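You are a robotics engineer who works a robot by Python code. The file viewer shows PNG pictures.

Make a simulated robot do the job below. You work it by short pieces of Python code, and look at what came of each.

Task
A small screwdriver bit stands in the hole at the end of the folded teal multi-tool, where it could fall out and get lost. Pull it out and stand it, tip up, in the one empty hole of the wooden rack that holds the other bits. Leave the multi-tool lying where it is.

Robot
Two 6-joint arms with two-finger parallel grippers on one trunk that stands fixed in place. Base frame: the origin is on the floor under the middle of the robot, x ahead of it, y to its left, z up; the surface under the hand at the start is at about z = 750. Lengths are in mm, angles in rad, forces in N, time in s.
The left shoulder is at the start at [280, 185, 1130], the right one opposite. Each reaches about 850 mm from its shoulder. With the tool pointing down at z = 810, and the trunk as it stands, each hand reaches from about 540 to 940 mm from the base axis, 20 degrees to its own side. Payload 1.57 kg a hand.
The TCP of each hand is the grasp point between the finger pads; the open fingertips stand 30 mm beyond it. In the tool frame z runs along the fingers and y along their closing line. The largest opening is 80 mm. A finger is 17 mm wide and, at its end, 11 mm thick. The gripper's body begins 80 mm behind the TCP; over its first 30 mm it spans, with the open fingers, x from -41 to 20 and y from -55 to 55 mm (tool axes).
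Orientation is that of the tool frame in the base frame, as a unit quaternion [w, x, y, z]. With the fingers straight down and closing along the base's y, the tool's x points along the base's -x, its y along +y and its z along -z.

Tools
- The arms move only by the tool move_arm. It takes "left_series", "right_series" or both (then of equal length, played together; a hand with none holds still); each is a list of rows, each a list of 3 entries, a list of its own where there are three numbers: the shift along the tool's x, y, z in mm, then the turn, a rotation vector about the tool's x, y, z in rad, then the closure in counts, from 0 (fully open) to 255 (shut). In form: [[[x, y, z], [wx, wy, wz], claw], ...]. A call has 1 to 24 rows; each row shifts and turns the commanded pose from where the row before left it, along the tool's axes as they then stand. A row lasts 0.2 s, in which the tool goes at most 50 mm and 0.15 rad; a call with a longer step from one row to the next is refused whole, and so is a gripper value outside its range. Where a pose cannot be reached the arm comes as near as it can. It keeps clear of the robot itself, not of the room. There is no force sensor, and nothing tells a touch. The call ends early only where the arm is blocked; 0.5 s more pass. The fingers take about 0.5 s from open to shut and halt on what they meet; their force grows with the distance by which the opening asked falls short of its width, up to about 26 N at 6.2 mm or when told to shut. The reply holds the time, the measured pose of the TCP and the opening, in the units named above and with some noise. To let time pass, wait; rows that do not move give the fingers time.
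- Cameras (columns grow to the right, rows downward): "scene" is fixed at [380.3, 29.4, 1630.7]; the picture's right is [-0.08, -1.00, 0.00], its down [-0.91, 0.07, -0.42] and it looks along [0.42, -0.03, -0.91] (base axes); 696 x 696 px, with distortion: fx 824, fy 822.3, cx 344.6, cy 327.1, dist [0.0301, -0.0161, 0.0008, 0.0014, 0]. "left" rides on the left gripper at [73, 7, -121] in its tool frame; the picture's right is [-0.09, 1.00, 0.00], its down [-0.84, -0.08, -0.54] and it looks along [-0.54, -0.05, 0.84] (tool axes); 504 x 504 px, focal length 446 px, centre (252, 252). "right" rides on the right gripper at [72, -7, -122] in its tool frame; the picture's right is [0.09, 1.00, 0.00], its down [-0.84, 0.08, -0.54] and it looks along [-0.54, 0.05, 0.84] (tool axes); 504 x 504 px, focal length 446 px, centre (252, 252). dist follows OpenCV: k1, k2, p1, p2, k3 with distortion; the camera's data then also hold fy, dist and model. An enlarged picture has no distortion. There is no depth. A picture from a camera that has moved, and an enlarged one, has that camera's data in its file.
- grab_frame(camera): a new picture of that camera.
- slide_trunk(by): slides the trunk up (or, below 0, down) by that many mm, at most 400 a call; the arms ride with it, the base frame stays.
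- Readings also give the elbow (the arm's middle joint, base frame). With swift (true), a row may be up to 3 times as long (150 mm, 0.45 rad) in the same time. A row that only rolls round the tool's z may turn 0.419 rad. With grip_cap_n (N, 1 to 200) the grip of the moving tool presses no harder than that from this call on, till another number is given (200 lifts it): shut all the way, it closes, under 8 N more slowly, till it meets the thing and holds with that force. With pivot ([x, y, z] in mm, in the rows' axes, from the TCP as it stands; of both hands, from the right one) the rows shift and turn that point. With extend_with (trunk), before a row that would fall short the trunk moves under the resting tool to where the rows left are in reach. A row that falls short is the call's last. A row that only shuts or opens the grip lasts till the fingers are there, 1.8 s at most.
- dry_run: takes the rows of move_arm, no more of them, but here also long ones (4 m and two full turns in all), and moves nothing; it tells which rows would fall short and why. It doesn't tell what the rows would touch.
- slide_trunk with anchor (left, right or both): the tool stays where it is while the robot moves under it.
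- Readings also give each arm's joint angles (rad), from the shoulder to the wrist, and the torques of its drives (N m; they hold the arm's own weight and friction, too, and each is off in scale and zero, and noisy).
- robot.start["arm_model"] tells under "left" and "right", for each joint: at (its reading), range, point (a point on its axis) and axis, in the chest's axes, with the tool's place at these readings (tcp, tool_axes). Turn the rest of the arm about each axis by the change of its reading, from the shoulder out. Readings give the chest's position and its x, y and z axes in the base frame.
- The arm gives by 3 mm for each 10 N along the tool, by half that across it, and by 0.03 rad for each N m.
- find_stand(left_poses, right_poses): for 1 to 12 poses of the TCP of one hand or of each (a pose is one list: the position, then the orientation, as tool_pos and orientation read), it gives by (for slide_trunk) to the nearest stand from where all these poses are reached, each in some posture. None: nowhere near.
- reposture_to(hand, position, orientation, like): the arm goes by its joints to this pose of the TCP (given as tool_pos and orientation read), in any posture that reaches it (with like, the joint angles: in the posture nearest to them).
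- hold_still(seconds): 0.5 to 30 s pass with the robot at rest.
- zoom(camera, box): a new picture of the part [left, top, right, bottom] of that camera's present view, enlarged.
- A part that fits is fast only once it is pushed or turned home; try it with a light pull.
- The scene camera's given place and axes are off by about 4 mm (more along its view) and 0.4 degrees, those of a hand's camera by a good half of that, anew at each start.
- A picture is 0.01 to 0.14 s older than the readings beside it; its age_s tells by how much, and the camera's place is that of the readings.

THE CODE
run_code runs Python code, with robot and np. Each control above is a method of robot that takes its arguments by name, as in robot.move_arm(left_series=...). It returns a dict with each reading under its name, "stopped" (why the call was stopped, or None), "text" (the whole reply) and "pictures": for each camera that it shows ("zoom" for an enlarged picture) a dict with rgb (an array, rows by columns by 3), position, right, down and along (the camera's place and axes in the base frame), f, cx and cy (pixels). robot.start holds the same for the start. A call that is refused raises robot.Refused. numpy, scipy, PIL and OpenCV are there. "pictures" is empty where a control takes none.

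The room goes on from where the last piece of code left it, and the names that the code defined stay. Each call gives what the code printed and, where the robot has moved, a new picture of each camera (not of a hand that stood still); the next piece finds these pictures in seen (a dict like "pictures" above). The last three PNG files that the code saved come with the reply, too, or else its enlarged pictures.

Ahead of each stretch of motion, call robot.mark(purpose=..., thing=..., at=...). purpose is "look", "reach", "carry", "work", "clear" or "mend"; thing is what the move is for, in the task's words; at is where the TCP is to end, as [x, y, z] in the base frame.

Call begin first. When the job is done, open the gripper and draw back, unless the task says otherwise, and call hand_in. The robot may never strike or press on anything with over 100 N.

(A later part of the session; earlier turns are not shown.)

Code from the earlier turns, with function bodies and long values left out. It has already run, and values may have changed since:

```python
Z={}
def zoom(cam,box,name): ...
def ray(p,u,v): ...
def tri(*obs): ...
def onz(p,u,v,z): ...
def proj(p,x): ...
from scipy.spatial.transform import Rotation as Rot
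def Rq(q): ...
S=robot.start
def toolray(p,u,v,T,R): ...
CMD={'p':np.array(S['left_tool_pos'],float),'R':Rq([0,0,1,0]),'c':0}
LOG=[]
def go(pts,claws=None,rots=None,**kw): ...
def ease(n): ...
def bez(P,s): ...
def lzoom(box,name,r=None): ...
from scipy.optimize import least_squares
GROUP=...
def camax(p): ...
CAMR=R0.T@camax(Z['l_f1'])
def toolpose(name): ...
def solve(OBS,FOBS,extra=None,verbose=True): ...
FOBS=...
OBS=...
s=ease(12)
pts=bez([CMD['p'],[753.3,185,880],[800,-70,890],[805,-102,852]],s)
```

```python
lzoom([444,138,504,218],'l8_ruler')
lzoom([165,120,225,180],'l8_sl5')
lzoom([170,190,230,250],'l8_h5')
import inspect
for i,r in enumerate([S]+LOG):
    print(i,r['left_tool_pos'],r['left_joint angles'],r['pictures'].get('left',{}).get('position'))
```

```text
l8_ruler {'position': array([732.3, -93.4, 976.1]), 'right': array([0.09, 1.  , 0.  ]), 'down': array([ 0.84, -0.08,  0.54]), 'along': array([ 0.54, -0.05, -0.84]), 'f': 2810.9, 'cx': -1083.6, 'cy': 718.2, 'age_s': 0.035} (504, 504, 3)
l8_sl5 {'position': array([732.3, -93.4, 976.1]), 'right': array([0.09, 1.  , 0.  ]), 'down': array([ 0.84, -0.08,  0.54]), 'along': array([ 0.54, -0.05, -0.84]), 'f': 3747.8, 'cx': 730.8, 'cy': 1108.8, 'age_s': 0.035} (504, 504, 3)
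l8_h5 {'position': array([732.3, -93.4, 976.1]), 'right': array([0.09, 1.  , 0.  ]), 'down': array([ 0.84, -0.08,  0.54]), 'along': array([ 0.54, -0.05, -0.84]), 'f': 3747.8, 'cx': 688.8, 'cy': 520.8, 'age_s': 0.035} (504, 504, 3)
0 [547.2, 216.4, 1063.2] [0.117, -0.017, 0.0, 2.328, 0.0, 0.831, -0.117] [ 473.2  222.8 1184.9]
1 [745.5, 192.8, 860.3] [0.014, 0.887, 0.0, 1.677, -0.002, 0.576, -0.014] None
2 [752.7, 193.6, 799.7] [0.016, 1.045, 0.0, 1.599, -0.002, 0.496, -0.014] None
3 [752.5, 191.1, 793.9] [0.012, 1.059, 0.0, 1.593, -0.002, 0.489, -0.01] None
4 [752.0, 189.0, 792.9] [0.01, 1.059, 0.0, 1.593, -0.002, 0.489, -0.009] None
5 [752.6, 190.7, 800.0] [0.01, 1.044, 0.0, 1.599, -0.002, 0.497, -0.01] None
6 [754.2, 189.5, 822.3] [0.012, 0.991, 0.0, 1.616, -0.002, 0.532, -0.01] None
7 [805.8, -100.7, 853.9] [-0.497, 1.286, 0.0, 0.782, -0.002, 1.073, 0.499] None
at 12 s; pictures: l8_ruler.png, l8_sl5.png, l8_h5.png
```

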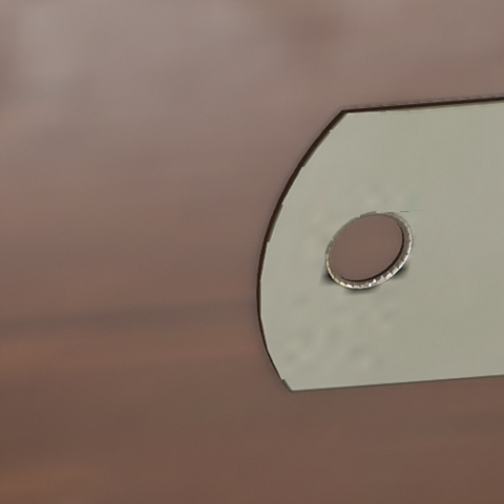

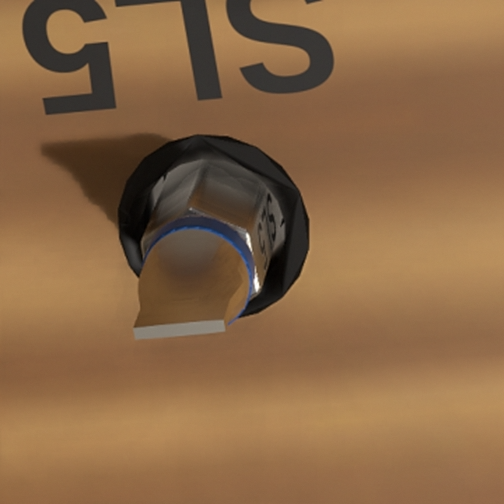

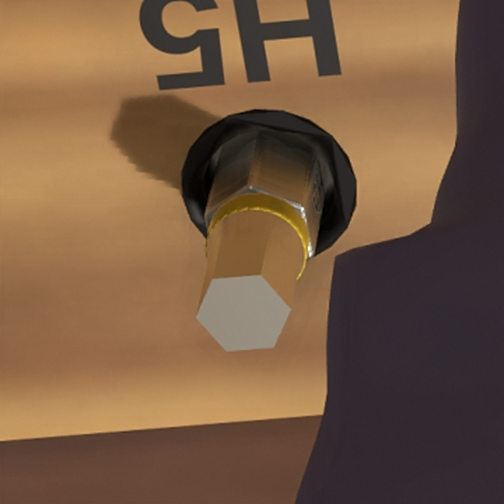

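```python
for n in ['l7_bit','l7_bit2','s7_f']: GROUP[n]=4
for n in ['l8_bit','l8_hole','l8_ruler','l8_sl5','l8_h5','l8_rack']: GROUP[n]=5
READ={0:S,1:LOG[0],2:LOG[1],3:LOG[2],4:LOG[5],5:LOG[6]}
CAMT=np.array([73.2,6.9,-121.6])
def toolpose(name):
    g=GROUP[name]
    p=Z[name if name[0]=='l' else [k for k in GROUP if GROUP[k]==g and k[0]=='l'][0]]
    R=camax(p)@CAMR.T;return 0.5*(np.array(p['position'])-R@CAMT+np.array(READ[g]['left_tool_pos'])),R
OBS+=[('l8_hole','hole',162.5,200.5,1.5),('l8_sl5','sl5',179.5,329.5,1),('l8_h5','h5',243.5,313,1),
('l8_ruler','rul',370,250.5,1.5),('l8_ruler','rulA',344,112,1.5),('l8_ruler','rulB',292,391,1.5),
('l7_bit','scr',400.5,198.5,1),('l7_bit','notch',286,127,1.5),('l7_bit','hexv',212,124,1.5),('l7_bit','notch2',305,86,1.5)]
FOBS+=[('s7_f',1,1,5.3,261,405,2)]
B=solve(OBS,FOBS,extra=lambda L,x,tp,pr:[(L['t25'][2]-L['h4'][2])/0.5])
def bray(B,name,u,v):
    o,M=B['cam'](name);p=Z[name];d=M@np.array([(u-p['cx'])/p['f'],(v-p['cy'])/p['f'],1]);return o,d/np.linalg.norm(d)
def bz(B,name,u,v,z):
    o,d=bray(B,name,u,v);return o+d*(z-o[2])/d[2]
zt=749.0
a=bz(B,'s8_bit',339.5,476,zt+6.35);b=bz(B,'s8_bit',356,296,zt+6.35);c=bz(B,'s8_bit',371,196,zt+3.2)
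print(a,b,c,np.linalg.norm(b-a),np.linalg.norm((c-a)[:2]),np.degrees(np.arctan2(*(b-a)[1::-1])),np.degrees(np.arctan2(*(c-a)[1::-1])))
# held bit in tool frame (l7)
T,R=B['tp']('l7_bit')
for nm,pic,u,v,x in [('tip','l7_bit',245.5,430,0),('shv','l7_bit2',233,320,3.55),('botv','l7_bit2',218,129,3.55)]:
    o,d=bray(B,pic,u,v);o=R.T@(o-T);d=R.T@d;print(nm,o+d*(x-o[0])/d[0])
```

```text
cost 52.96606605361425 n 226 max 3.7211235896582666 211
lcam [-2.27 -1.88 -1.11] [ 0.23 -0.03  0.2 ] scene [0.01 1.4  0.47] [-0.33 -0.37 -0.08] rcam [ 0.04 -0.27 -1.71] [-0.02  0.07 -0.06] finger [ 0.74 29.99  0.04]
 pose 0 [-0.07 -0.07  0.13] [-0.03 -0.   -0.05]
 pose 1 [ 0.27 -1.06 -0.36] [-0.07 -0.03  0.06]
 pose 2 [-0.1  -0.55  0.07] [-0.01  0.   -0.  ]
 pose 3 [0.52 0.29 0.21] [ 0.02 -0.02 -0.01]
 pose 4 [-0.73  1.3  -0.11] [ 0.07  0.07 -0.02]
 pose 5 [0.11 0.09 0.1 ] [ 0.01 -0.01 -0.01]
clip [739.76 209.48 764.84] [0.5  0.22 0.99]
cornA [746.26 199.15 763.34] [0.52 0.2  1.04]
h4 [ 843.03 -104.88  782.09] [0.71 0.37 1.15]
h5 [ 843.01 -132.97  782.06] [0.75 0.4  1.2 ]
hexv [748.51 190.14 761.07] [0.45 0.18 0.87]
hole [ 806.78 -104.92  766.37] [0.6  0.34 1.17]
notch [749.47 195.18 760.59] [0.5  0.18 1.01]
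notch2 [746.67 196.8  760.17] [0.51 0.18 1.11]
rul [844.84  20.4  749.71] [0.48 0.27 0.74]
rulA [832.02  16.13 749.35] [0.47 0.26 0.73]
rulB [858.06  15.96 749.6 ] [0.5  0.27 0.75]
scr [754.54 202.98 764.06] [0.42 0.19 0.73]
scrA [754.37 288.56 764.89] [0.53 0.36 1.01]
scrB [738.33 288.33 764.69] [0.48 0.34 0.95]
shv [749.51 190.   763.49] [0.43 0.18 0.79]
sl5 [ 806.86 -132.94  782.32] [0.61 0.39 1.12]
t25 [ 842.93 -245.15  782.07] [0.92 0.71 1.26]
tip [752.39 190.03 774.25] [0.43 0.18 0.75]
[761.99 150.77 755.35] [776.98 149.31 755.35] [786.82 148.45 752.2 ] 15.059281179163484 24.930133870599366 -5.596696887533513 -5.341958155503889
tip [ 0.    0.26 19.84]
shv [ 3.55  0.11 29.17]
botv [ 3.55 -0.28 44.61]
at 12 s; pictures: none, as the robot has not moved
```

```python
RD=Rq([0,0,1,0])
def Rz(d): return Rot.from_euler('z',d,degrees=True).as_matrix()
def Rx(d): return Rot.from_euler('x',d,degrees=True).as_matrix()
def Ry(d): return Rot.from_euler('y',d,degrees=True).as_matrix()
C={'left':CMD,'right':{'p':np.array([587.3,-220.1,998.4]),'R':RD.copy(),'c':0}}
def mkrows(h,pts,rots=None,claws=None):
    p=C[h]['p'].copy();R=C[h]['R'].copy();rows=[]
    for i,q in enumerate(pts):
        q=np.array(q,float);Rn=R if rots is None else rots[i]
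        c=C[h]['c'] if claws is None else claws[i]
        rows.append([[float(x) for x in R.T@(q-p)],[float(x) for x in Rot.from_matrix(R.T@Rn).as_rotvec()],int(round(c))])
        p=q;R=Rn
    return rows,dict(p=p,R=R,c=rows[-1][2])
def mv(left=None,right=None,dry=False,**kw):
    a={};e={}
    for h,s in (('left',left),('right',right)):
        if s is not None: a[h+'_series'],e[h]=mkrows(h,*s)
    if dry:
        r=robot.dry_run(**a);print(r['text']);return r
    for k,v in a.items(): print(k,'max step',max(np.linalg.norm(x[0]) for x in v),max(np.linalg.norm(x[1]) for x in v))
    r=robot.move_arm(**a,**kw)
    for h in e: C[h].update(e[h])
    LOG.append(r);print(r['text']);print('stopped',r['stopped'],'cmd',{h:C[h]['p'] for h in e})
    return r
RLh=Rx(-45)@Rz(-90)@RD;RRh=Rx(45)@RD
print(RLh,RRh,sep='\n')
ah=-RLh[:,0];P=np.array([745,20,815.])
TL=P-1.5*ah-27.3*RLh[:,2];TR=P+38.5*ah
Rp=Rz(-5.5)@RD
rp=C['right']['p']
Lp=[[760.5,151,830],[760.5,151,779.5],[760.5,151,820],TL,TL,TL,TL+[0,90,50],TL+[0,90,50]]
LR=[Rp,Rp,Rp,RLh,RLh,RLh,RLh,RLh]
Rp_=[rp,rp,rp,TR+45*ah,TR,TR,TR,[806.8,-105,796]]
RR=[RD,RD,RD,RRh,RRh,RRh,RRh,RD]
r=mv(left=(Lp,LR,[204,204,232,232,232,232,200,200]),right=(Rp_,RR,[0,0,0,204,204,235,235,235]),dry=True)
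print(r.keys())
```

```text
[[-0.    1.    0.  ]
 [ 0.71  0.   -0.71]
 [-0.71 -0.   -0.71]]
[[-1.    0.    0.  ]
 [ 0.    0.71  0.71]
 [ 0.    0.71 -0.71]]
every row is in reach
dict_keys(['stopped', 'text', 'every row is in reach', 'pictures'])
at 12 s; pictures: scene
```

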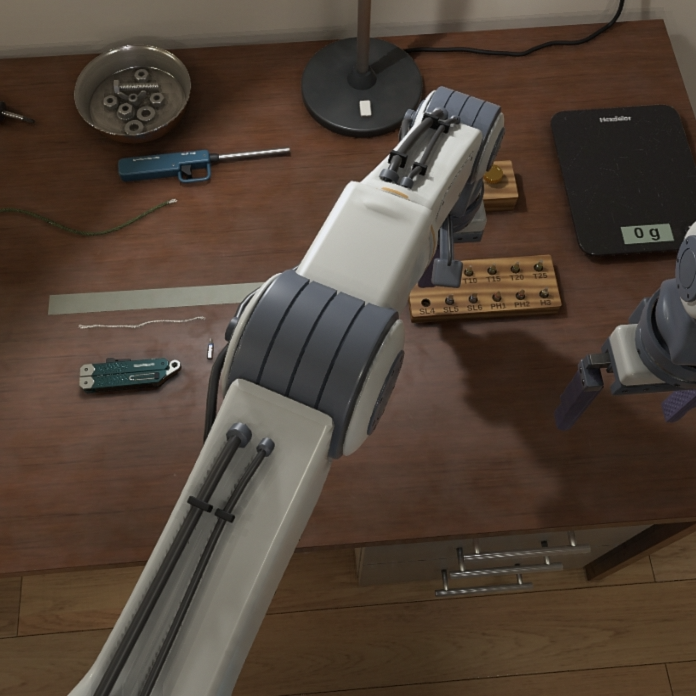

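```python
from scipy.spatial.transform import Slerp
def slerp(Ra,Rb,s):
    w=Rot.from_matrix(Ra.T@Rb).as_rotvec();return [Ra@Rot.from_rotvec(w*x).as_matrix() for x in s]
robot.mark(purpose='mend',thing='fallen screwdriver bit: pick it up by its butt',at=[760.5,151,779.5])
s=ease(12)
pts=bez([CMD['p'],[790,0,870],[761.4,150.6,880],[761.4,150.6,790]],s)
r=mv(left=(pts,slerp(CMD['R'],Rp,np.minimum(1,s*1.15)),255-np.minimum(1,s*2)*48))
lzoom([218,150,302,234],'l9_bit')
zoom('scene',[170,305,250,385],'s9_f')
```

```text
left_series max step 38.093140570666236 0.014285785743604921
clock: 14.4
left_tool_pos: [761.0, 151.4, 789.8]
left_orientation: [0.0, 0.047, 0.999, -0.001]
left_opening: 15.2
left_joint angles: [-0.07, 1.089, 0.0, 1.532, 0.002, 0.52, -0.026]
left_joint torques: [0.42, -20.33, 0.0, -3.92, 0.03, -0.13, 0.01]
left_elbow: [585.4, 166.0, 1251.4]
right_tool_pos: [587.4, -220.1, 998.3]
right_orientation: [0.001, 0.0, 1.0, 0.0]
right_opening: 80.2
right_joint angles: [0.113, 0.241, 0.0, 2.285, 0.0, 0.616, -0.113]
right_joint torques: [-0.48, -8.67, 0.03, -3.87, 0.14, -0.07, -0.04]
right_elbow: [390.8, -198.4, 1442.9]
left joints allow a turn about the tool's z of: [2.967, -2.967]
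trunk travel left (down, up): [-725.0, 265.0]
chest position: [280.4, 0.2, 1128.8]
chest axes: [[1.0, 0.0001, -0.0001], [-0.0001, 1.0, 0.0], [0.0001, 0.0, 1.0]]
stopped None cmd {'left': array([761.4, 150.6, 790. ])}
l9_bit {'position': array([688.7, 164.4, 911.8]), 'right': array([ 0.19,  0.98, -0.  ]), 'down': array([ 0.82, -0.16,  0.54]), 'along': array([ 0.53, -0.1 , -0.84]), 'f': 2677.0, 'cx': 204.0, 'cy': 612.0, 'age_s': 0.049} (504, 504, 3)
s9_f {'position': array([ 380.3,   29.4, 1630.7]), 'right': array([-0.08, -1.  ,  0.  ]), 'down': array([-0.91,  0.07, -0.42]), 'along': array([ 0.42, -0.03, -0.91]), 'f': 7159.7, 'cx': 1517.2, 'cy': 192.3, 'age_s': 0.035} (696, 696, 3)
at 14 s; pictures: scene, left, l9_bit.png, s9_f.png
```

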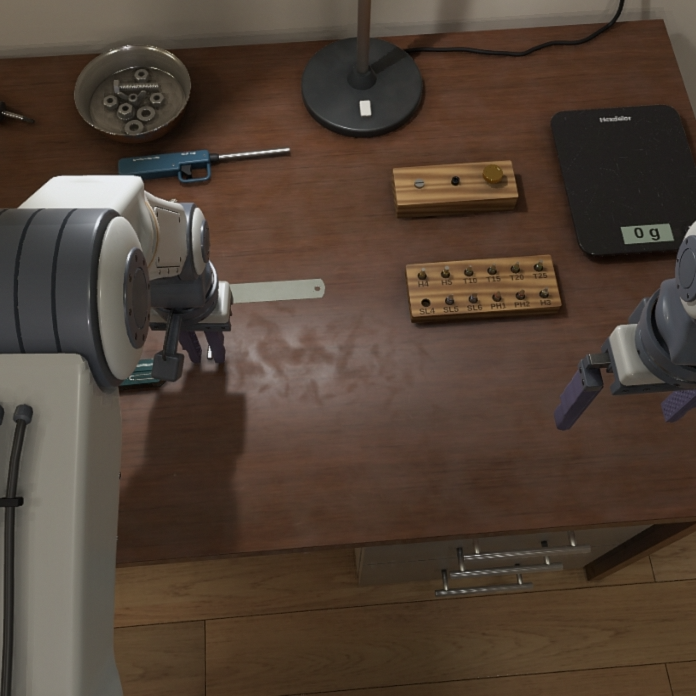

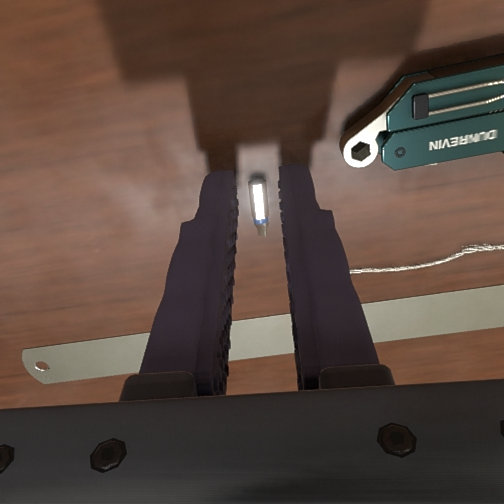

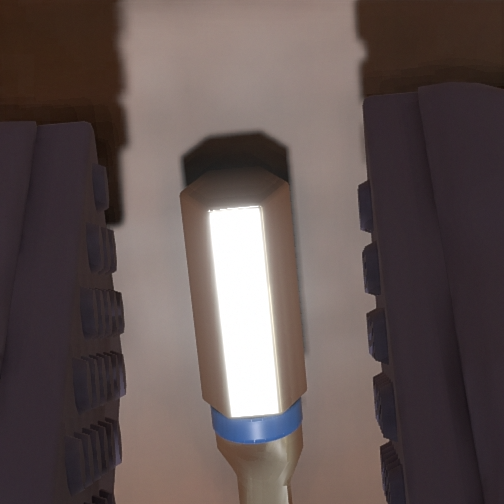

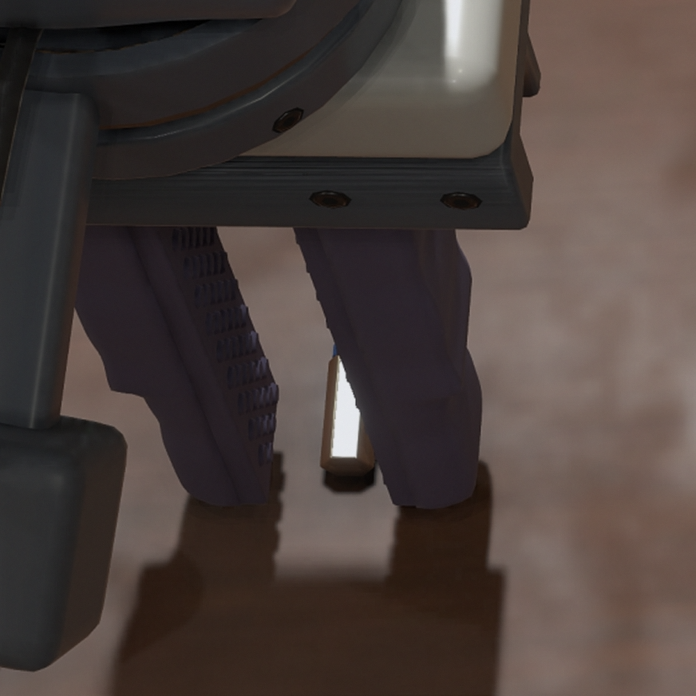

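```python
lzoom([336,110,420,194],'l9_tool')
lzoom([5,323,89,407],'l9_ruler')
lzoom([230,185,290,245],'l9_tip')
```

```text
l9_tool {'position': array([688.7, 164.4, 911.8]), 'right': array([ 0.19,  0.98, -0.  ]), 'down': array([ 0.82, -0.16,  0.54]), 'along': array([ 0.53, -0.1 , -0.84]), 'f': 2677.0, 'cx': -504.0, 'cy': 852.0, 'age_s': 0.049} (504, 504, 3)
l9_ruler {'position': array([688.7, 164.4, 911.8]), 'right': array([ 0.19,  0.98, -0.  ]), 'down': array([ 0.82, -0.16,  0.54]), 'along': array([ 0.53, -0.1 , -0.84]), 'f': 2677.0, 'cx': 1482.0, 'cy': -426.0, 'age_s': 0.049} (504, 504, 3)
l9_tip {'position': array([688.7, 164.4, 911.8]), 'right': array([ 0.19,  0.98, -0.  ]), 'down': array([ 0.82, -0.16,  0.54]), 'along': array([ 0.53, -0.1 , -0.84]), 'f': 3747.8, 'cx': 184.8, 'cy': 562.8, 'age_s': 0.049} (504, 504, 3)
at 14 s; pictures: l9_tool.png, l9_ruler.png, l9_tip.png
```

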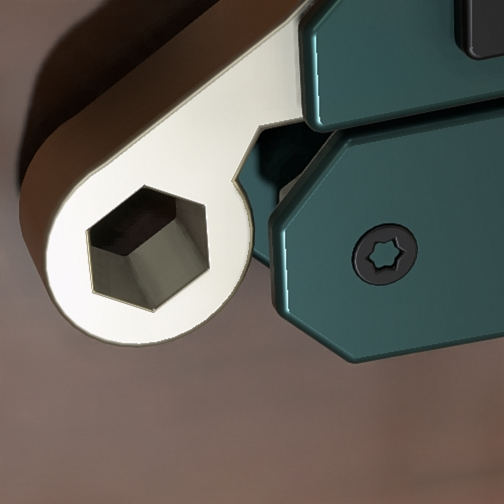

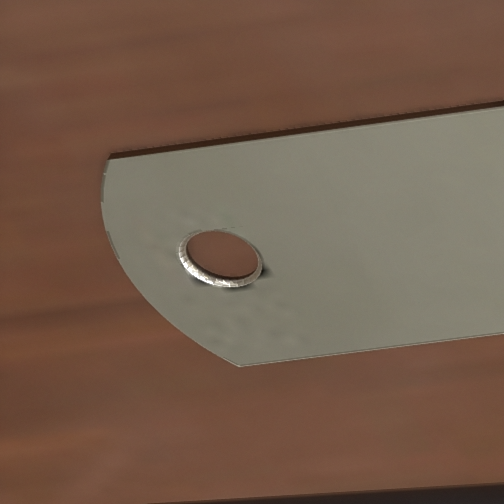

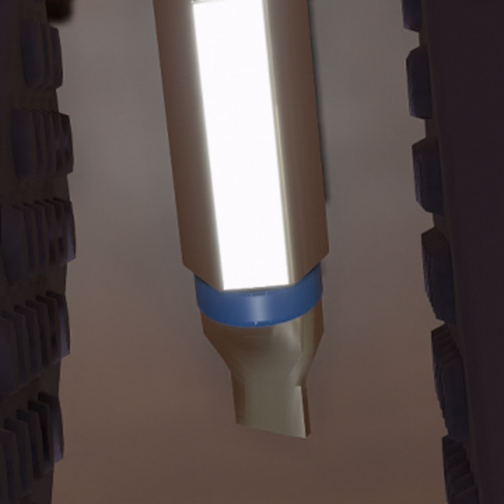

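```python
for n in ['l9_bit','l9_tool','l9_ruler','l9_tip','s9_f']: GROUP[n]=6
READ[6]=LOG[-1]
OBS+=[('l9_tool','scr',385,254.5,1),('l9_tool','notch',235,180,1.5),('l9_tool','notch2',261,127,1.5),('l9_tool','hexv',145,184,1.5),
('l9_ruler','rul',221,257.5,1.5),('l9_ruler','rulA',108,160,1.5),('l9_ruler','rulB',241,366,1.5),
('s8_bit','butt',339.5,476,1.5),('l9_bit','butt',234.5,208,1.5),('s9_f','butt',343,457,1.5),
('s8_bit','shl',356,296,1.5),('l9_bit','shl',254.5,416,1.5)]
FOBS+=[('l9_bit',-1,1,15.2,93,121,1.5),('l9_bit',1,1,15.2,364,96,1.5),('s9_f',1,1,15.2,268,503,2),('s9_f',-1,1,15.2,391,505,2)]
import re
src=inspect.getsource(solve) if False else None
B=solve(OBS,FOBS,extra=lambda L,x,tp,pr:[(L['t25'][2]-L['h4'][2])/0.5,(L['butt'][2]-L['shl'][2])/0.1])
T,R=B['tp']('l9_bit');print(T)
for n in ['butt','shl','rul','tip']: print(n,R.T@(B['L'][n]-T))
```

```text
cost 97.55812744474366 n 265 max 3.3714263972977965 225
lcam [-2.06 -1.83 -1.38] [ 0.25 -0.04  0.18] scene [1.82 1.27 1.11] [-0.34 -0.25 -0.08] rcam [-0.02 -0.26 -1.62] [-0.03  0.07 -0.05] finger [ 0.73 30.01  0.08]
 pose 0 [-0.13 -0.1   0.11] [-0.03  0.02 -0.07]
 pose 1 [ 0.43 -1.18 -0.6 ] [-0.07 -0.01  0.  ]
 pose 2 [-0.03 -0.69 -0.  ] [-0.02 -0.01 -0.01]
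 pose 3 [0.55 0.15 0.19] [ 0.01 -0.03 -0.01]
 pose 4 [-0.67  1.17 -0.17] [ 0.06  0.06 -0.01]
 pose 5 [-0.    0.05  0.05] [ 0.02 -0.01 -0.03]
 pose 6 [-0.15  0.59  0.45] [-0.   -0.02  0.1 ]
butt [762.23 150.79 753.53] [0.45 0.18 0.83]
clip [739.83 209.38 764.45] [0.49 0.21 0.98]
cornA [746.35 199.02 762.99] [0.51 0.19 1.03]
h4 [ 842.67 -104.91  782.43] [0.7  0.36 1.13]
h5 [ 842.69 -132.98  782.38] [0.74 0.39 1.18]
hexv [748.8  189.96 760.38] [0.41 0.16 0.76]
hole [ 806.48 -104.95  766.69] [0.58 0.32 1.16]
notch [749.48 195.04 760.57] [0.42 0.17 0.78]
notch2 [746.61 196.66 760.43] [0.42 0.17 0.79]
rul [844.51  20.32 749.95] [0.45 0.25 0.69]
rulA [831.67  16.02 749.75] [0.44 0.25 0.69]
rulB [857.78  15.9  749.9 ] [0.46 0.26 0.7 ]
scr [754.64 202.85 763.61] [0.4  0.17 0.7 ]
scrA [754.53 288.59 764.44] [0.52 0.35 1.  ]
scrB [738.47 288.36 764.23] [0.47 0.33 0.94]
shl [777.41 149.33 753.53] [0.47 0.19 0.83]
shv [749.58 189.85 763.26] [0.42 0.16 0.78]
sl5 [ 806.56 -132.95  782.65] [0.59 0.37 1.11]
t25 [ 842.59 -245.07  782.41] [0.91 0.7  1.24]
tip [752.46 189.89 774.06] [0.42 0.16 0.73]
[760.81 151.37 790.48]
butt [-1.43 -0.32 36.95]
shl [-16.68  -0.35  36.96]
rul [ -95.54 -122.51   41.02]
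tip [11.93 37.63 16.28]
at 14 s; pictures: none, as the robot has not moved
```

```python
def solve(OBS,FOBS,extra=None,verbose=True,sp=0.55,sr=0.0015,show=None):
    names=sorted({o[1] for o in OBS});ng=max(GROUP.values())+1
    x0=np.r_[np.zeros(18+6*ng),0.8,30,0]
    n0=len(x0)
    for n in names:
        ob=[(o[0],o[2],o[3]) for o in OBS if o[1]==n]
        x0=np.r_[x0,tri(*ob)[0] if len(ob)>1 else onz(*ob[0],765)]
    TP={k:toolpose(k) for k in GROUP};CA={k:camax(Z[k]) for k in Z}
    def tp(x,name):
        T,R=TP[name];g=GROUP[name];e=x[18+6*g:24+6*g]
        return T+e[:3],Rot.from_rotvec(e[3:]).as_matrix()@R
    def cam(x,name):
        p=Z[name]
        if name[0]=='l':
            T,R=tp(x,name);return T+R@(CAMT+x[0:3]),R@Rot.from_rotvec(x[3:6]).as_matrix()@CAMR
        e=x[6:12] if name[0]=='s' else x[12:18]
        return p['position']+e[:3],Rot.from_rotvec(e[3:]).as_matrix()@(CA[name] if name in CA else camax(p))
    def pr(x,name,X,cc=None):
        if cc is not None:
            if name not in cc: cc[name]=cam(x,name)
            o,M=cc[name]
        else: o,M=cam(x,name)
        d=M.T@(X-o);p=Z[name];return np.array([p['cx']+p['f']*d[0]/d[2],p['cy']+p['f']*d[1]/d[2]])
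    def res(x):
        L={n:x[n0+3*i:n0+3*i+3] for i,n in enumerate(names)};r=[];cc={}
        for pic,n,u,v,s in OBS: r+=list((pr(x,pic,L[n],cc)-[u,v])/s)
        for pic,sd,xs,op,u,v,s in FOBS:
            T,R=tp(x,pic);r+=list((pr(x,pic,T+R@np.array([8.5*xs+x[n0-1],sd*(op/2+x[n0-3]),x[n0-2]]),cc)-[u,v])/s)
        r+=list(x[0:3]/2.3)+list(x[3:6]/0.004)+list(x[6:9]/4.5)+list(x[9:12]/0.007)+list(x[12:15]/2.3)+list(x[15:18]/0.004)
        for g in range(ng): r+=list(x[18+6*g:21+6*g]/sp)+list(x[21+6*g:24+6*g]/sr)
        r+=[(x[n0-3]-0.8)/0.5,(x[n0-2]-30)/0.5,x[n0-1]/0.3]
        if extra: r+=extra(L,x,tp,pr)
        return np.array(r)
    o=least_squares(res,x0,x_scale='jac');x=o.x
    Cv=np.linalg.inv(o.jac.T@o.jac);sd=np.sqrt(np.diag(Cv))
    L={n:x[n0+3*i:n0+3*i+3] for i,n in enumerate(names)}
    if verbose:
        print('cost',o.cost,'n',len(o.fun))
        print('lcam',x[:3],np.degrees(x[3:6]),'scene',x[6:9],np.degrees(x[9:12]),'rcam',x[12:15],np.degrees(x[15:18]),'finger',x[n0-3:n0])
        for g in range(ng): print(' pose',g,x[18+6*g:21+6*g],np.degrees(x[21+6*g:24+6*g]))
        for i,n in enumerate(names):
            if show is None or n in show: print(n,L[n],sd[n0+3*i:n0+3*i+3])
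        for i,ob in enumerate(OBS+FOBS):
            if np.abs(o.fun[2*i:2*i+2]).max()>1.6: print('  big',ob,o.fun[2*i:2*i+2])
    return dict(x=x,L=L,tp=lambda n:tp(x,n),cam=lambda n:cam(x,n),pr=lambda n,X:pr(x,n,np.array(X,float)),fun=o.fun)
ex=lambda L,x,tp,pr:[(L['t25'][2]-L['h4'][2])/0.5,(L['butt'][2]-L['shl'][2])/0.1]
B=solve(OBS,FOBS,extra=ex,show=['butt','shl','rul','rulA','tip','scr','hole'])
T,R=B['tp']('l9_bit');print(T)
for n in ['butt','shl','rul','tip']: print(n,R.T@(B['L'][n]-T))
print(np.linalg.norm(B['L']['butt']-B['L']['shl']))
```

```text
cost 82.95473319350019 n 265
lcam [-2.07 -1.92 -1.32] [ 0.22 -0.05  0.17] scene [1.55 1.1  0.57] [-0.32 -0.28 -0.07] rcam [ 0.08 -0.15 -1.73] [-0.02  0.07 -0.05] finger [ 0.73 29.99  0.06]
 pose 0 [-0.17 -0.24  0.15] [-0.03  0.03 -0.07]
 pose 1 [ 0.44 -1.17 -0.72] [-0.1  -0.02 -0.  ]
 pose 2 [-0.03 -0.69  0.  ] [-0.01 -0.02 -0.02]
 pose 3 [0.59 0.15 0.15] [ 0.02 -0.03 -0.01]
 pose 4 [-0.69  1.19 -0.09] [ 0.06  0.07 -0.01]
 pose 5 [0.01 0.16 0.01] [ 0.02 -0.01 -0.03]
 pose 6 [-0.18  0.6   0.59] [ 0.02 -0.01  0.13]
butt [762.22 150.81 753.67] [0.5  0.26 0.89]
hole [ 806.53 -104.82  766.66] [0.66 0.45 1.22]
rul [844.55  20.43 749.98] [0.53 0.34 0.77]
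rulA [831.71  16.12 749.77] [0.52 0.34 0.77]
scr [754.65 202.87 763.69] [0.45 0.25 0.74]
shl [777.4  149.35 753.66] [0.52 0.26 0.89]
tip [752.47 189.89 774.12] [0.46 0.24 0.76]
  big ('s_bit', 'tip', 319.5, 249.5, 1.5) [-0.31 -1.82]
  big ('l2_bit', 'scr', 333.5, 256.5, 1) [-0.52 -2.11]
  big ('l2_bit2', 'hexv', 225, 157, 2) [0.28 2.06]
  big ('l9_tool', 'notch', 235, 180, 1.5) [-0.52 -1.76]
  big ('l9_tool', 'notch2', 261, 127, 1.5) [-0.63 -2.14]
  big ('l9_tool', 'hexv', 145, 184, 1.5) [ 0.14 -2.17]
  big ('s8_bit', 'butt', 339.5, 476, 1.5) [0.6  2.98]
  big ('l9_bit', 'butt', 234.5, 208, 1.5) [0.99 3.07]
  big ('l_f1', -1, -1, 79.8, 330, 287, 4) [0.62 1.62]
  big ('s7_f', 1, 1, 5.3, 261, 405, 2) [-1.06  3.29]
  big ('s9_f', 1, 1, 15.2, 268, 503, 2) [-2.05  2.6 ]
  big ('s9_f', -1, 1, 15.2, 391, 505, 2) [-0.14  2.29]
[760.78 151.37 790.62]
butt [-1.46 -0.31 36.95]
shl [-16.71  -0.35  36.96]
rul [ -95.57 -122.45   41.07]
tip [11.87 37.63 16.37]
15.245973362721095
at 14 s; pictures: none, as the robot has not moved
```

```python
s=ease(4)
pts=bez([CMD['p'],[760.8,150.3,778.9]],s)
r=mv(left=(pts,None,207+s*12))
lzoom([218,160,302,244],'l10_bit')
lzoom([346,120,430,204],'l10_tool')
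zoom('scene',[170,305,250,385],'s10_f')
```

```text
left_series max step 3.931602726624378 0.0
clock: 15.7
left_tool_pos: [760.7, 150.4, 779.7]
left_orientation: [0.0, 0.047, 0.999, 0.0]
left_opening: 11.8
left_joint angles: [-0.072, 1.112, 0.0, 1.529, 0.002, 0.501, -0.024]
left_joint torques: [0.01, -20.79, 0.02, -3.02, 0.02, -0.01, 0.06]
left_elbow: [588.5, 163.5, 1244.5]
right_tool_pos: [587.3, -220.2, 998.3]
right_orientation: [0.001, 0.0, 1.0, 0.0]
right_opening: 80.2
right_joint angles: [0.113, 0.241, 0.0, 2.285, 0.0, 0.616, -0.113]
right_joint torques: [-0.49, -8.65, 0.04, -3.94, 0.16, -0.08, -0.07]
right_elbow: [390.8, -198.4, 1442.9]
left joints allow a turn about the tool's z of: [2.967, -2.967]
trunk travel left (down, up): [-725.0, 265.0]
chest position: [280.4, 0.2, 1128.8]
chest axes: [[1.0, 0.0, -0.0001], [0.0, 1.0, 0.0], [0.0001, 0.0, 1.0]]
stopped None cmd {'left': array([760.8, 150.3, 778.9])}
l10_bit {'position': array([687.4, 165.1, 901. ]), 'right': array([ 0.19,  0.98, -0.  ]), 'down': array([ 0.83, -0.16,  0.54]), 'along': array([ 0.53, -0.1 , -0.84]), 'f': 2677.0, 'cx': 204.0, 'cy': 552.0, 'age_s': 0.031} (504, 504, 3)
l10_tool {'position': array([687.4, 165.1, 901. ]), 'right': array([ 0.19,  0.98, -0.  ]), 'down': array([ 0.83, -0.16,  0.54]), 'along': array([ 0.53, -0.1 , -0.84]), 'f': 2677.0, 'cx': -564.0, 'cy': 792.0, 'age_s': 0.031} (504, 504, 3)
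s10_f {'position': array([ 380.3,   29.4, 1630.7]), 'right': array([-0.08, -1.  ,  0.  ]), 'down': array([-0.91,  0.07, -0.42]), 'along': array([ 0.42, -0.03, -0.91]), 'f': 7159.7, 'cx': 1517.2, 'cy': 192.3, 'age_s': 0.051} (696, 696, 3)
at 16 s; pictures: scene, left, l10_bit.png, l10_tool.png, s10_f.png
```

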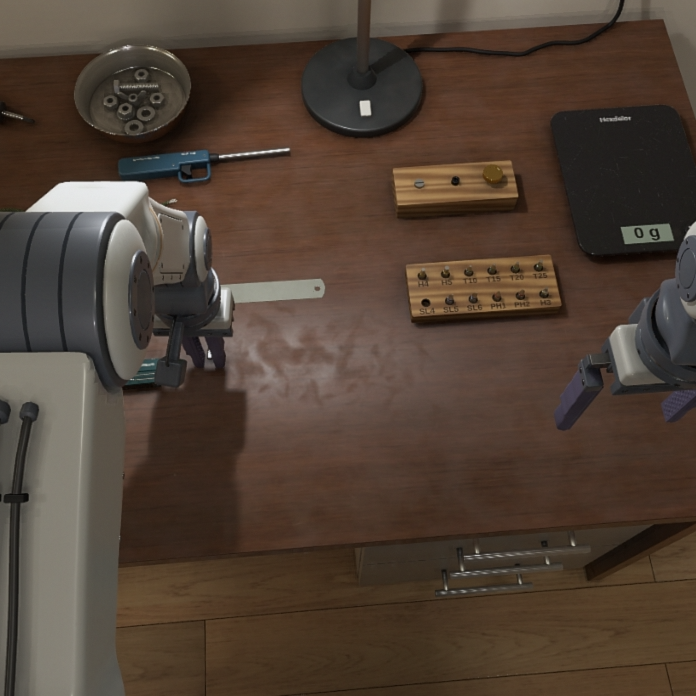

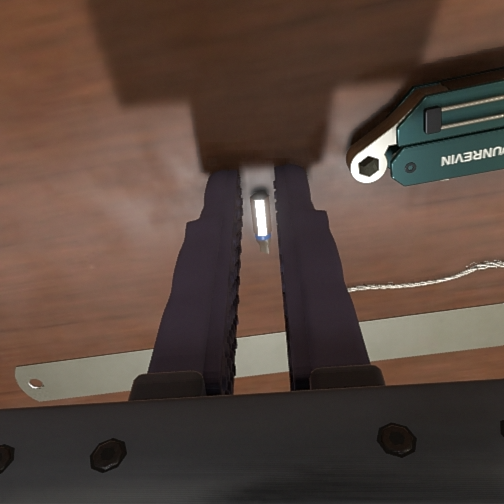

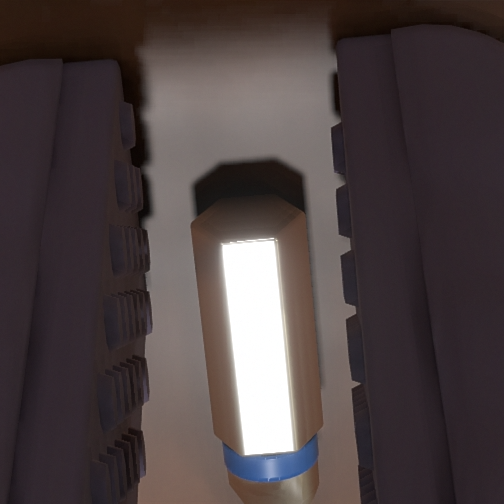

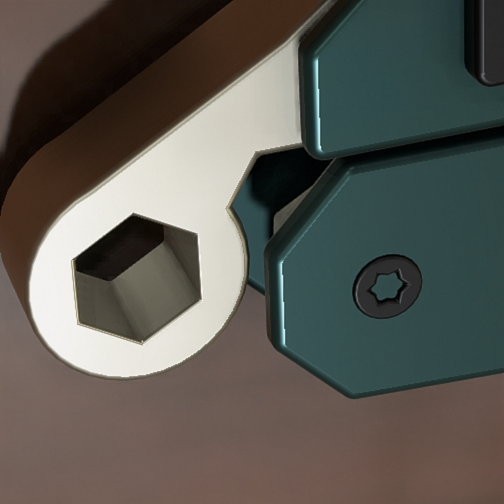

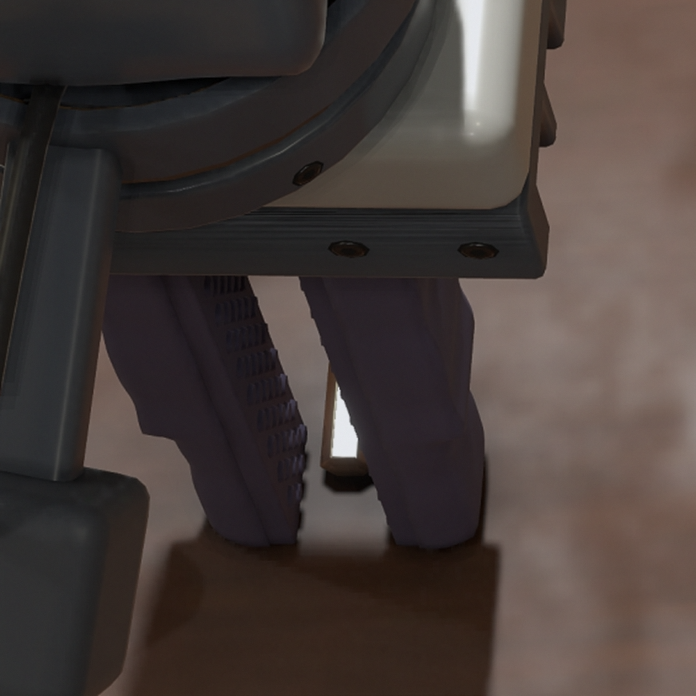

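```python
for n in ['l10_bit','l10_tool','s10_f']: GROUP[n]=7
READ[7]=LOG[-1]
# the multi-tool may have shifted a hair when the bit came out: later sightings are separate landmarks
OBS=[(o[0],o[1]+'_b')+o[2:] if o[0] in('l7_bit','l9_tool') else o for o in OBS if not(o[0]=='s9_f')]
OBS+=[('l10_tool','scr_b',387.5,286,1),('l10_tool','notch_b',229,208,1.5),('l10_tool','notch2_b',256,152,1.5),('l10_tool','hexv_b',134,212,1.5),
('l10_bit','butt',249,241,1.5),('l10_bit','shl',270,453,1.5)]
FOBS=[f for f in FOBS if f[0]!='s7_f']
ex=lambda L,x,tp,pr:[(L['t25'][2]-L['h4'][2])/0.5,(L['butt'][2]-L['shl'][2])/0.1]+[v for n in ['scr','notch','notch2','hexv'] for v in (L[n]-L[n+'_b'])/[0.3,0.3,0.03]]
B=solve(OBS,FOBS,extra=ex,show=['butt','shl','rul','rulA','tip','scr','scr_b','hole'])
T,R=B['tp']('l10_bit');print(T)
for n in ['butt','shl','rul','tip']: print(n,R.T@(B['L'][n]-T))
```

```text
cost 46.156107290864654 n 291
lcam [-2.14 -1.9  -1.19] [ 0.23 -0.05  0.18] scene [1.6  0.59 1.06] [-0.3  -0.26 -0.06] rcam [ 0.09 -0.23 -1.78] [-0.03  0.07 -0.05] finger [ 0.73 29.99  0.06]
 pose 0 [-0.19 -0.17  0.12] [-0.01  0.03 -0.07]
 pose 1 [ 0.26 -1.16 -0.52] [-0.05  0.01  0.03]
 pose 2 [-0.22 -0.62  0.06] [-0.01  0.   -0.  ]
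 pose 3 [0.43 0.22 0.11] [ 0.02 -0.02 -0.01]
 pose 4 [-0.34  1.11 -0.12] [ 0.03  0.01 -0.  ]
 pose 5 [ 0.01  0.1  -0.02] [ 0.   -0.   -0.02]
 pose 6 [0.29 0.6  0.15] [ 0.01 -0.    0.02]
 pose 7 [-0.27 -0.07  0.31] [-0.02 -0.01  0.03]
butt [762.19 150.83 753.89] [0.48 0.23 0.88]
hole [ 806.6  -104.91  766.46] [0.66 0.44 1.22]
rul [844.66  20.41 749.63] [0.52 0.33 0.77]
rulA [831.82  16.1  749.42] [0.51 0.33 0.76]
scr [754.67 202.97 763.63] [0.44 0.24 0.74]
scr_b [754.98 202.71 763.64] [0.44 0.25 0.74]
shl [777.37 149.4  753.88] [0.52 0.24 0.88]
tip [752.31 189.96 774.12] [0.45 0.22 0.76]
  big ('s8_bit', 'butt', 339.5, 476, 1.5) [0.58 2.12]
  big ('l_f1', -1, -1, 79.8, 330, 287, 4) [0.55 1.65]
  big ('s9_f', 1, 1, 15.2, 268, 503, 2) [-1.65  1.38]
[759.76 150.75 779.79]
butt [-2.46  0.34 25.9 ]
shl [-17.7    0.34  25.87]
rul [ -96.8  -121.77   30.13]
tip [11.08 38.35  5.64]
at 16 s; pictures: none, as the robot has not moved
```

```python
q=np.array([761.3,150.45,777.7])
r=mv(left=([CMD['p']*0.3+q*0.7,q,q,q],None,[221,224,255,255]),grip_cap_n=20)
lzoom([218,160,302,244],'l11_bit')
lzoom([346,120,430,204],'l11_tool')
zoom('scene',[170,305,250,385],'s11_f')
```

```text
left_series max step 0.9160376629812015 0.0
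clock: 16.9
left_tool_pos: [762.2, 151.3, 778.9]
left_orientation: [0.0, 0.047, 0.999, 0.0]
left_opening: 6.2
left_joint angles: [-0.072, 1.115, 0.0, 1.522, 0.0, 0.504, -0.023]
left_joint torques: [0.12, -19.67, -0.02, -3.38, 0.09, -0.19, 0.01]
left_elbow: [589.3, 162.1, 1243.2]
right_tool_pos: [587.2, -220.2, 998.3]
right_orientation: [0.001, 0.0, 1.0, 0.0]
right_opening: 80.2
right_joint angles: [0.113, 0.241, 0.0, 2.285, 0.0, 0.616, -0.113]
right_joint torques: [-0.49, -8.8, 0.0, -3.9, 0.15, -0.07, -0.05]
right_elbow: [390.8, -198.4, 1442.9]
left joints allow a turn about the tool's z of: [2.967, -2.967]
trunk travel left (down, up): [-725.0, 265.0]
chest position: [280.3, 0.2, 1128.8]
chest axes: [[1.0, 0.0, 0.0], [0.0, 1.0, 0.0], [0.0, 0.0, 1.0]]
stopped None cmd {'left': array([761.3 , 150.45, 777.7 ])}
l11_bit {'position': array([688.7, 163.2, 902.2]), 'right': array([ 0.19,  0.98, -0.  ]), 'down': array([ 0.83, -0.16,  0.54]), 'along': array([ 0.53, -0.1 , -0.84]), 'f': 2677.0, 'cx': 204.0, 'cy': 552.0, 'age_s': 0.03} (504, 504, 3)
l11_tool {'position': array([688.7, 163.2, 902.2]), 'right': array([ 0.19,  0.98, -0.  ]), 'down': array([ 0.83, -0.16,  0.54]), 'along': array([ 0.53, -0.1 , -0.84]), 'f': 2677.0, 'cx': -564.0, 'cy': 792.0, 'age_s': 0.03} (504, 504, 3)
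s11_f {'position': array([ 380.3,   29.4, 1630.7]), 'right': array([-0.08, -1.  ,  0.  ]), 'down': array([-0.91,  0.07, -0.42]), 'along': array([ 0.42, -0.03, -0.91]), 'f': 7159.7, 'cx': 1517.2, 'cy': 192.3, 'age_s': 0.05} (696, 696, 3)
at 17 s; pictures: scene, left, l11_bit.png, l11_tool.png, s11_f.png
```

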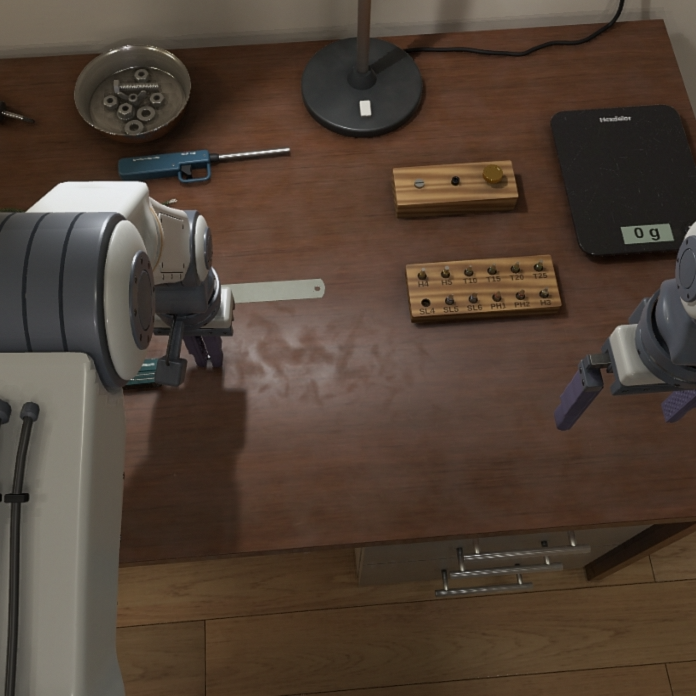

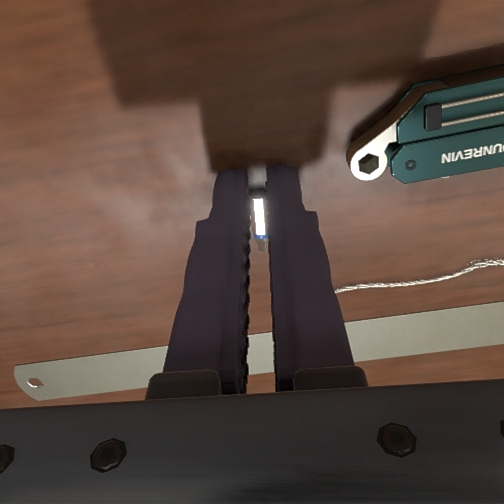

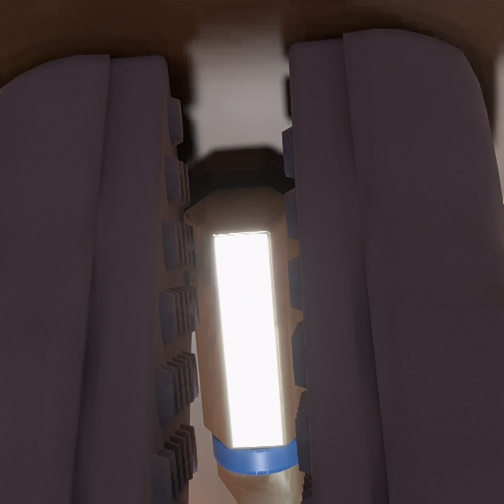

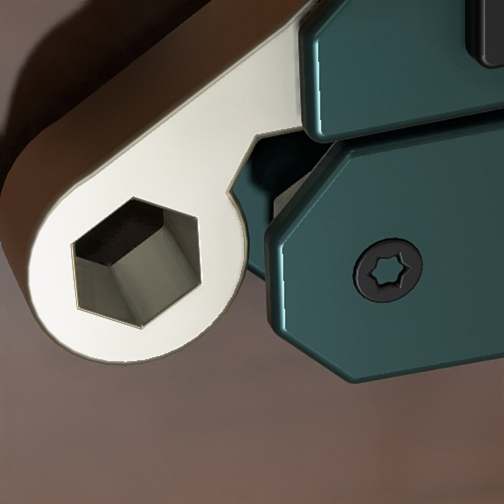

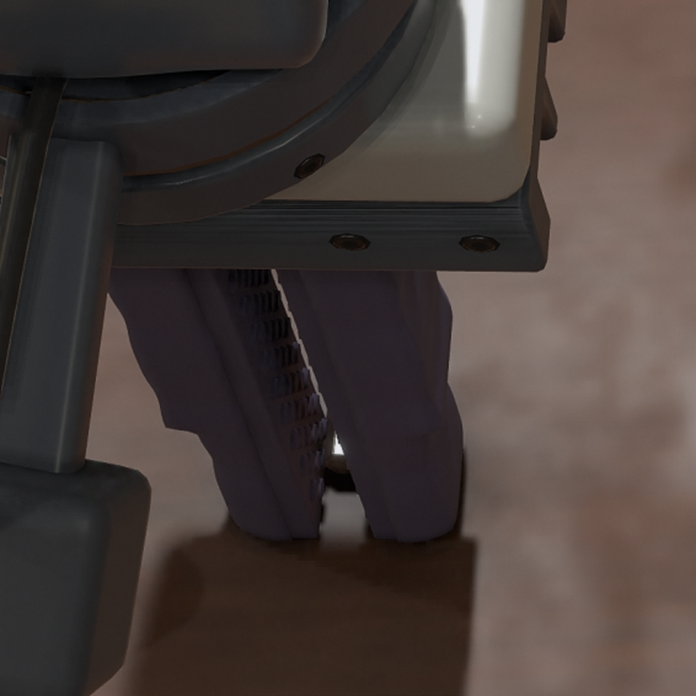

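```python
def trap(n,k):
    v=np.ones(n);r=(np.arange(k)+0.5)/k;v[:k]=np.sin(r*np.pi/2)**1.3;v[-k:]=v[:k][::-1]
    return np.cumsum(v)/v.sum()
P=np.array([745,20,810.])
TL=P-RLh@np.array([-0.6,0,26.9])
TRpre=P+(37+30)*ah
n=20
s=trap(n,5)
sr=np.r_[0,0,trap(n-2,4)]
ptsL=bez([CMD['p'],CMD['p']+[0,0,45],TL+[3,50,5],TL],s)
ptsR=bez([C['right']['p'],[680,-150,960],TRpre+45*ah,TRpre],s)
left=(ptsL,slerp(CMD['R'],RLh,sr),[255]*n)
right=(ptsR,slerp(C['right']['R'],RRh,trap(n,5)),np.minimum(1,s*1.3)*204)
print(TL,TRpre);print(np.array(ptsL)[:6])
d=mv(left=left,right=right,dry=True)
if 'every row is in reach' in d['text']:
    robot.mark(purpose='mend',thing='fallen screwdriver bit: pass it to the right hand so that it can stand tip up',at=[float(x) for x in TL])
    r=mv(left=left,right=right)
    lzoom([218,160,302,244],'l12_bit')
    zoom('right',[200,130,284,214],'r12_bit')
    zoom('scene',[300,300,400,400],'s12_f')
```

```text
[745.    39.45 828.6 ] [745.   -27.38 857.38]
[[761.3  150.44 778.48]
 [761.27 150.29 781.59]
 [761.09 149.49 787.07]
 [760.62 147.26 794.18]
 [759.77 143.12 801.6 ]
 [758.65 137.46 808.09]]
every row is in reach
left_series max step 8.695593922210092 0.11130219293104006
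right_series max step 18.39879109006977 0.049521393422418306
clock: 21.3
left_tool_pos: [744.4, 40.2, 827.1]
left_orientation: [0.271, 0.652, 0.654, -0.271]
left_opening: 6.2
left_joint angles: [0.033, 1.131, 0.0, 1.59, 1.161, 0.883, -2.585]
left_joint torques: [0.36, -20.36, -0.02, -2.98, 0.52, 0.67, -0.03]
left_elbow: [594.7, 196.2, 1235.7]
right_tool_pos: [746.8, -27.6, 858.6]
right_orientation: [0.0, -0.002, 0.924, 0.382]
right_opening: 15.5
right_joint angles: [0.003, 1.054, 0.0, 1.618, 1.143, 0.888, -0.953]
right_joint torques: [-0.44, -15.85, -0.02, -3.08, 0.56, 0.5, -0.08]
right_elbow: [584.9, -184.3, 1264.4]
left joints allow a turn about the tool's z of: [0.349, -5.585]
right joints allow a turn about the tool's z of: [3.84, -1.92]
trunk travel left (down, up): [-725.0, 265.0]
chest position: [280.4, 0.2, 1128.8]
chest axes: [[1.0, 0.0, -0.0001], [0.0, 1.0, 0.0], [0.0001, 0.0, 1.0]]
stopped None cmd {'left': array([745.  ,  39.45, 828.6 ]), 'right': array([745.  , -27.38, 857.38])}
l12_bit {'position': array([749.8, 179.2, 862.6]), 'right': array([ 1.  , -0.06,  0.07]), 'down': array([-0.08, -0.21,  0.98]), 'along': array([-0.05, -0.98, -0.21]), 'f': 2677.0, 'cx': 204.0, 'cy': 552.0, 'age_s': 0.026} (504, 504, 3)
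r12_bit {'position': array([ 674.6, -119.9,  939.2]), 'right': array([-0.1,  0.7,  0.7]), 'down': array([ 0.84, -0.33,  0.44]), 'along': array([ 0.54,  0.63, -0.56]), 'f': 2677.0, 'cx': 312.0, 'cy': 732.0, 'age_s': 0.034} (504, 504, 3)
s12_f {'position': array([ 380.3,   29.4, 1630.7]), 'right': array([-0.08, -1.  ,  0.  ]), 'down': array([-0.91,  0.07, -0.42]), 'along': array([ 0.42, -0.03, -0.91]), 'f': 5722.9, 'cx': 310.5, 'cy': 188.5, 'age_s': 0.046} (696, 696, 3)
at 21 s; pictures: scene, right, left, l12_bit.png, r12_bit.png, s12_f.png
```

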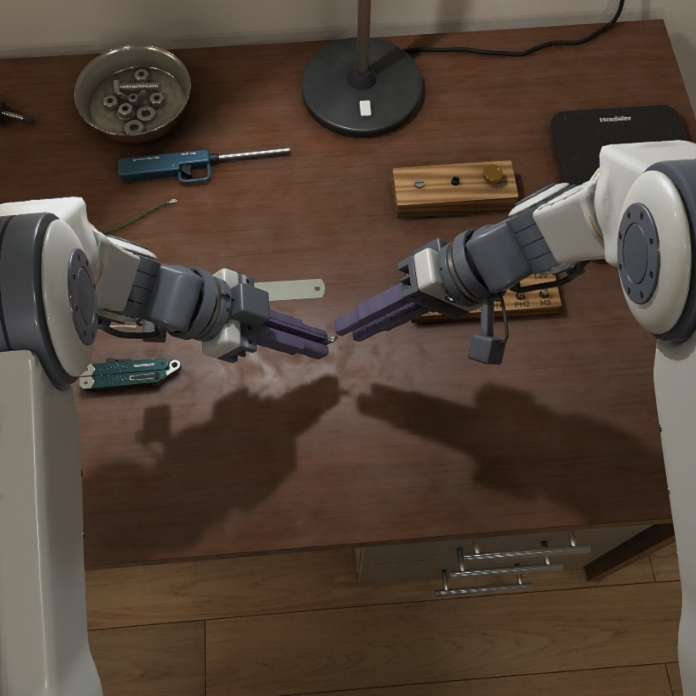

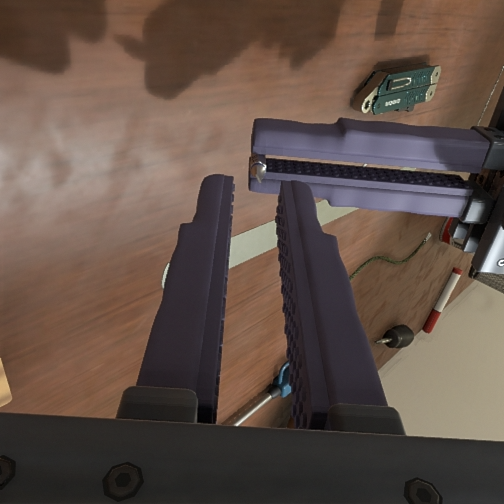

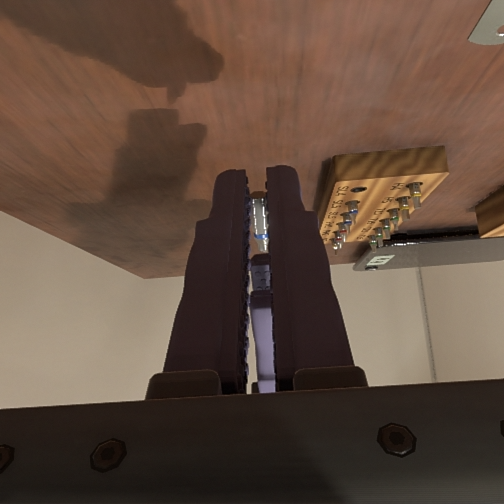

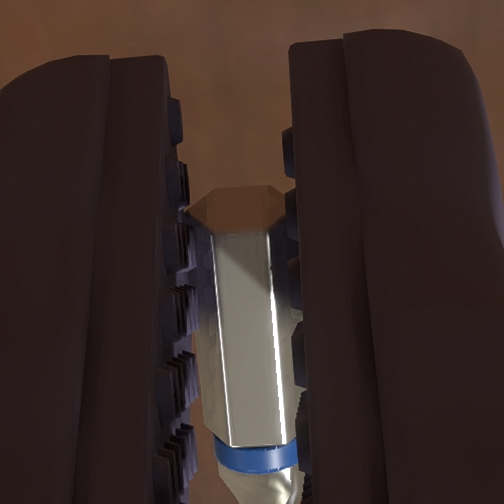

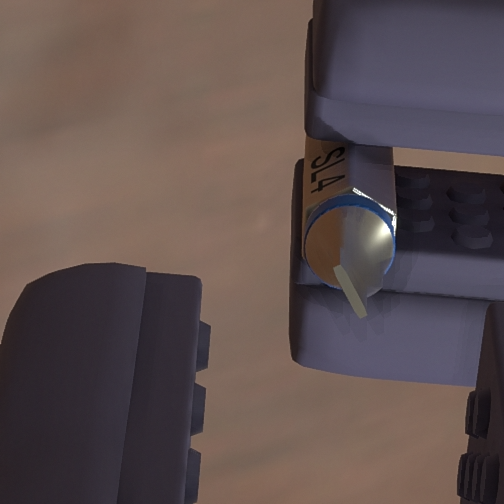

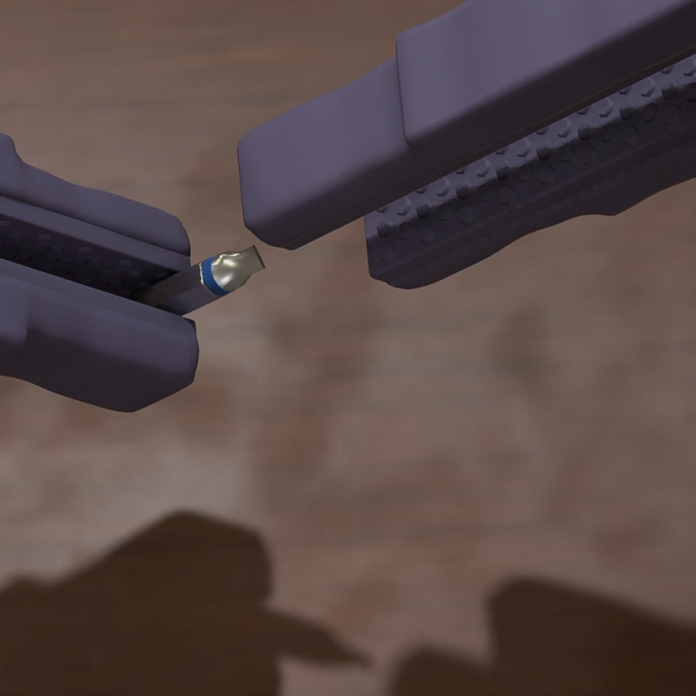

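```python
zoom('right',[222,142,306,226],'r12_f')
lzoom([225,225,309,309],'l12_gap')
zoom('right',[238,152,280,194],'r12_bit2')
```

```text
r12_f {'position': array([ 674.6, -119.9,  939.2]), 'right': array([-0.1,  0.7,  0.7]), 'down': array([ 0.84, -0.33,  0.44]), 'along': array([ 0.54,  0.63, -0.56]), 'f': 2677.0, 'cx': 180.0, 'cy': 660.0, 'age_s': 0.034} (504, 504, 3)
l12_gap {'position': array([749.8, 179.2, 862.6]), 'right': array([ 1.  , -0.06,  0.07]), 'down': array([-0.08, -0.21,  0.98]), 'along': array([-0.05, -0.98, -0.21]), 'f': 2677.0, 'cx': 162.0, 'cy': 162.0, 'age_s': 0.026} (504, 504, 3)
r12_bit2 {'position': array([ 674.6, -119.9,  939.2]), 'right': array([-0.1,  0.7,  0.7]), 'down': array([ 0.84, -0.33,  0.44]), 'along': array([ 0.54,  0.63, -0.56]), 'f': 5354.1, 'cx': 168.0, 'cy': 1200.0, 'age_s': 0.034} (504, 504, 3)
at 21 s; pictures: r12_f.png, l12_gap.png, r12_bit2.png
```

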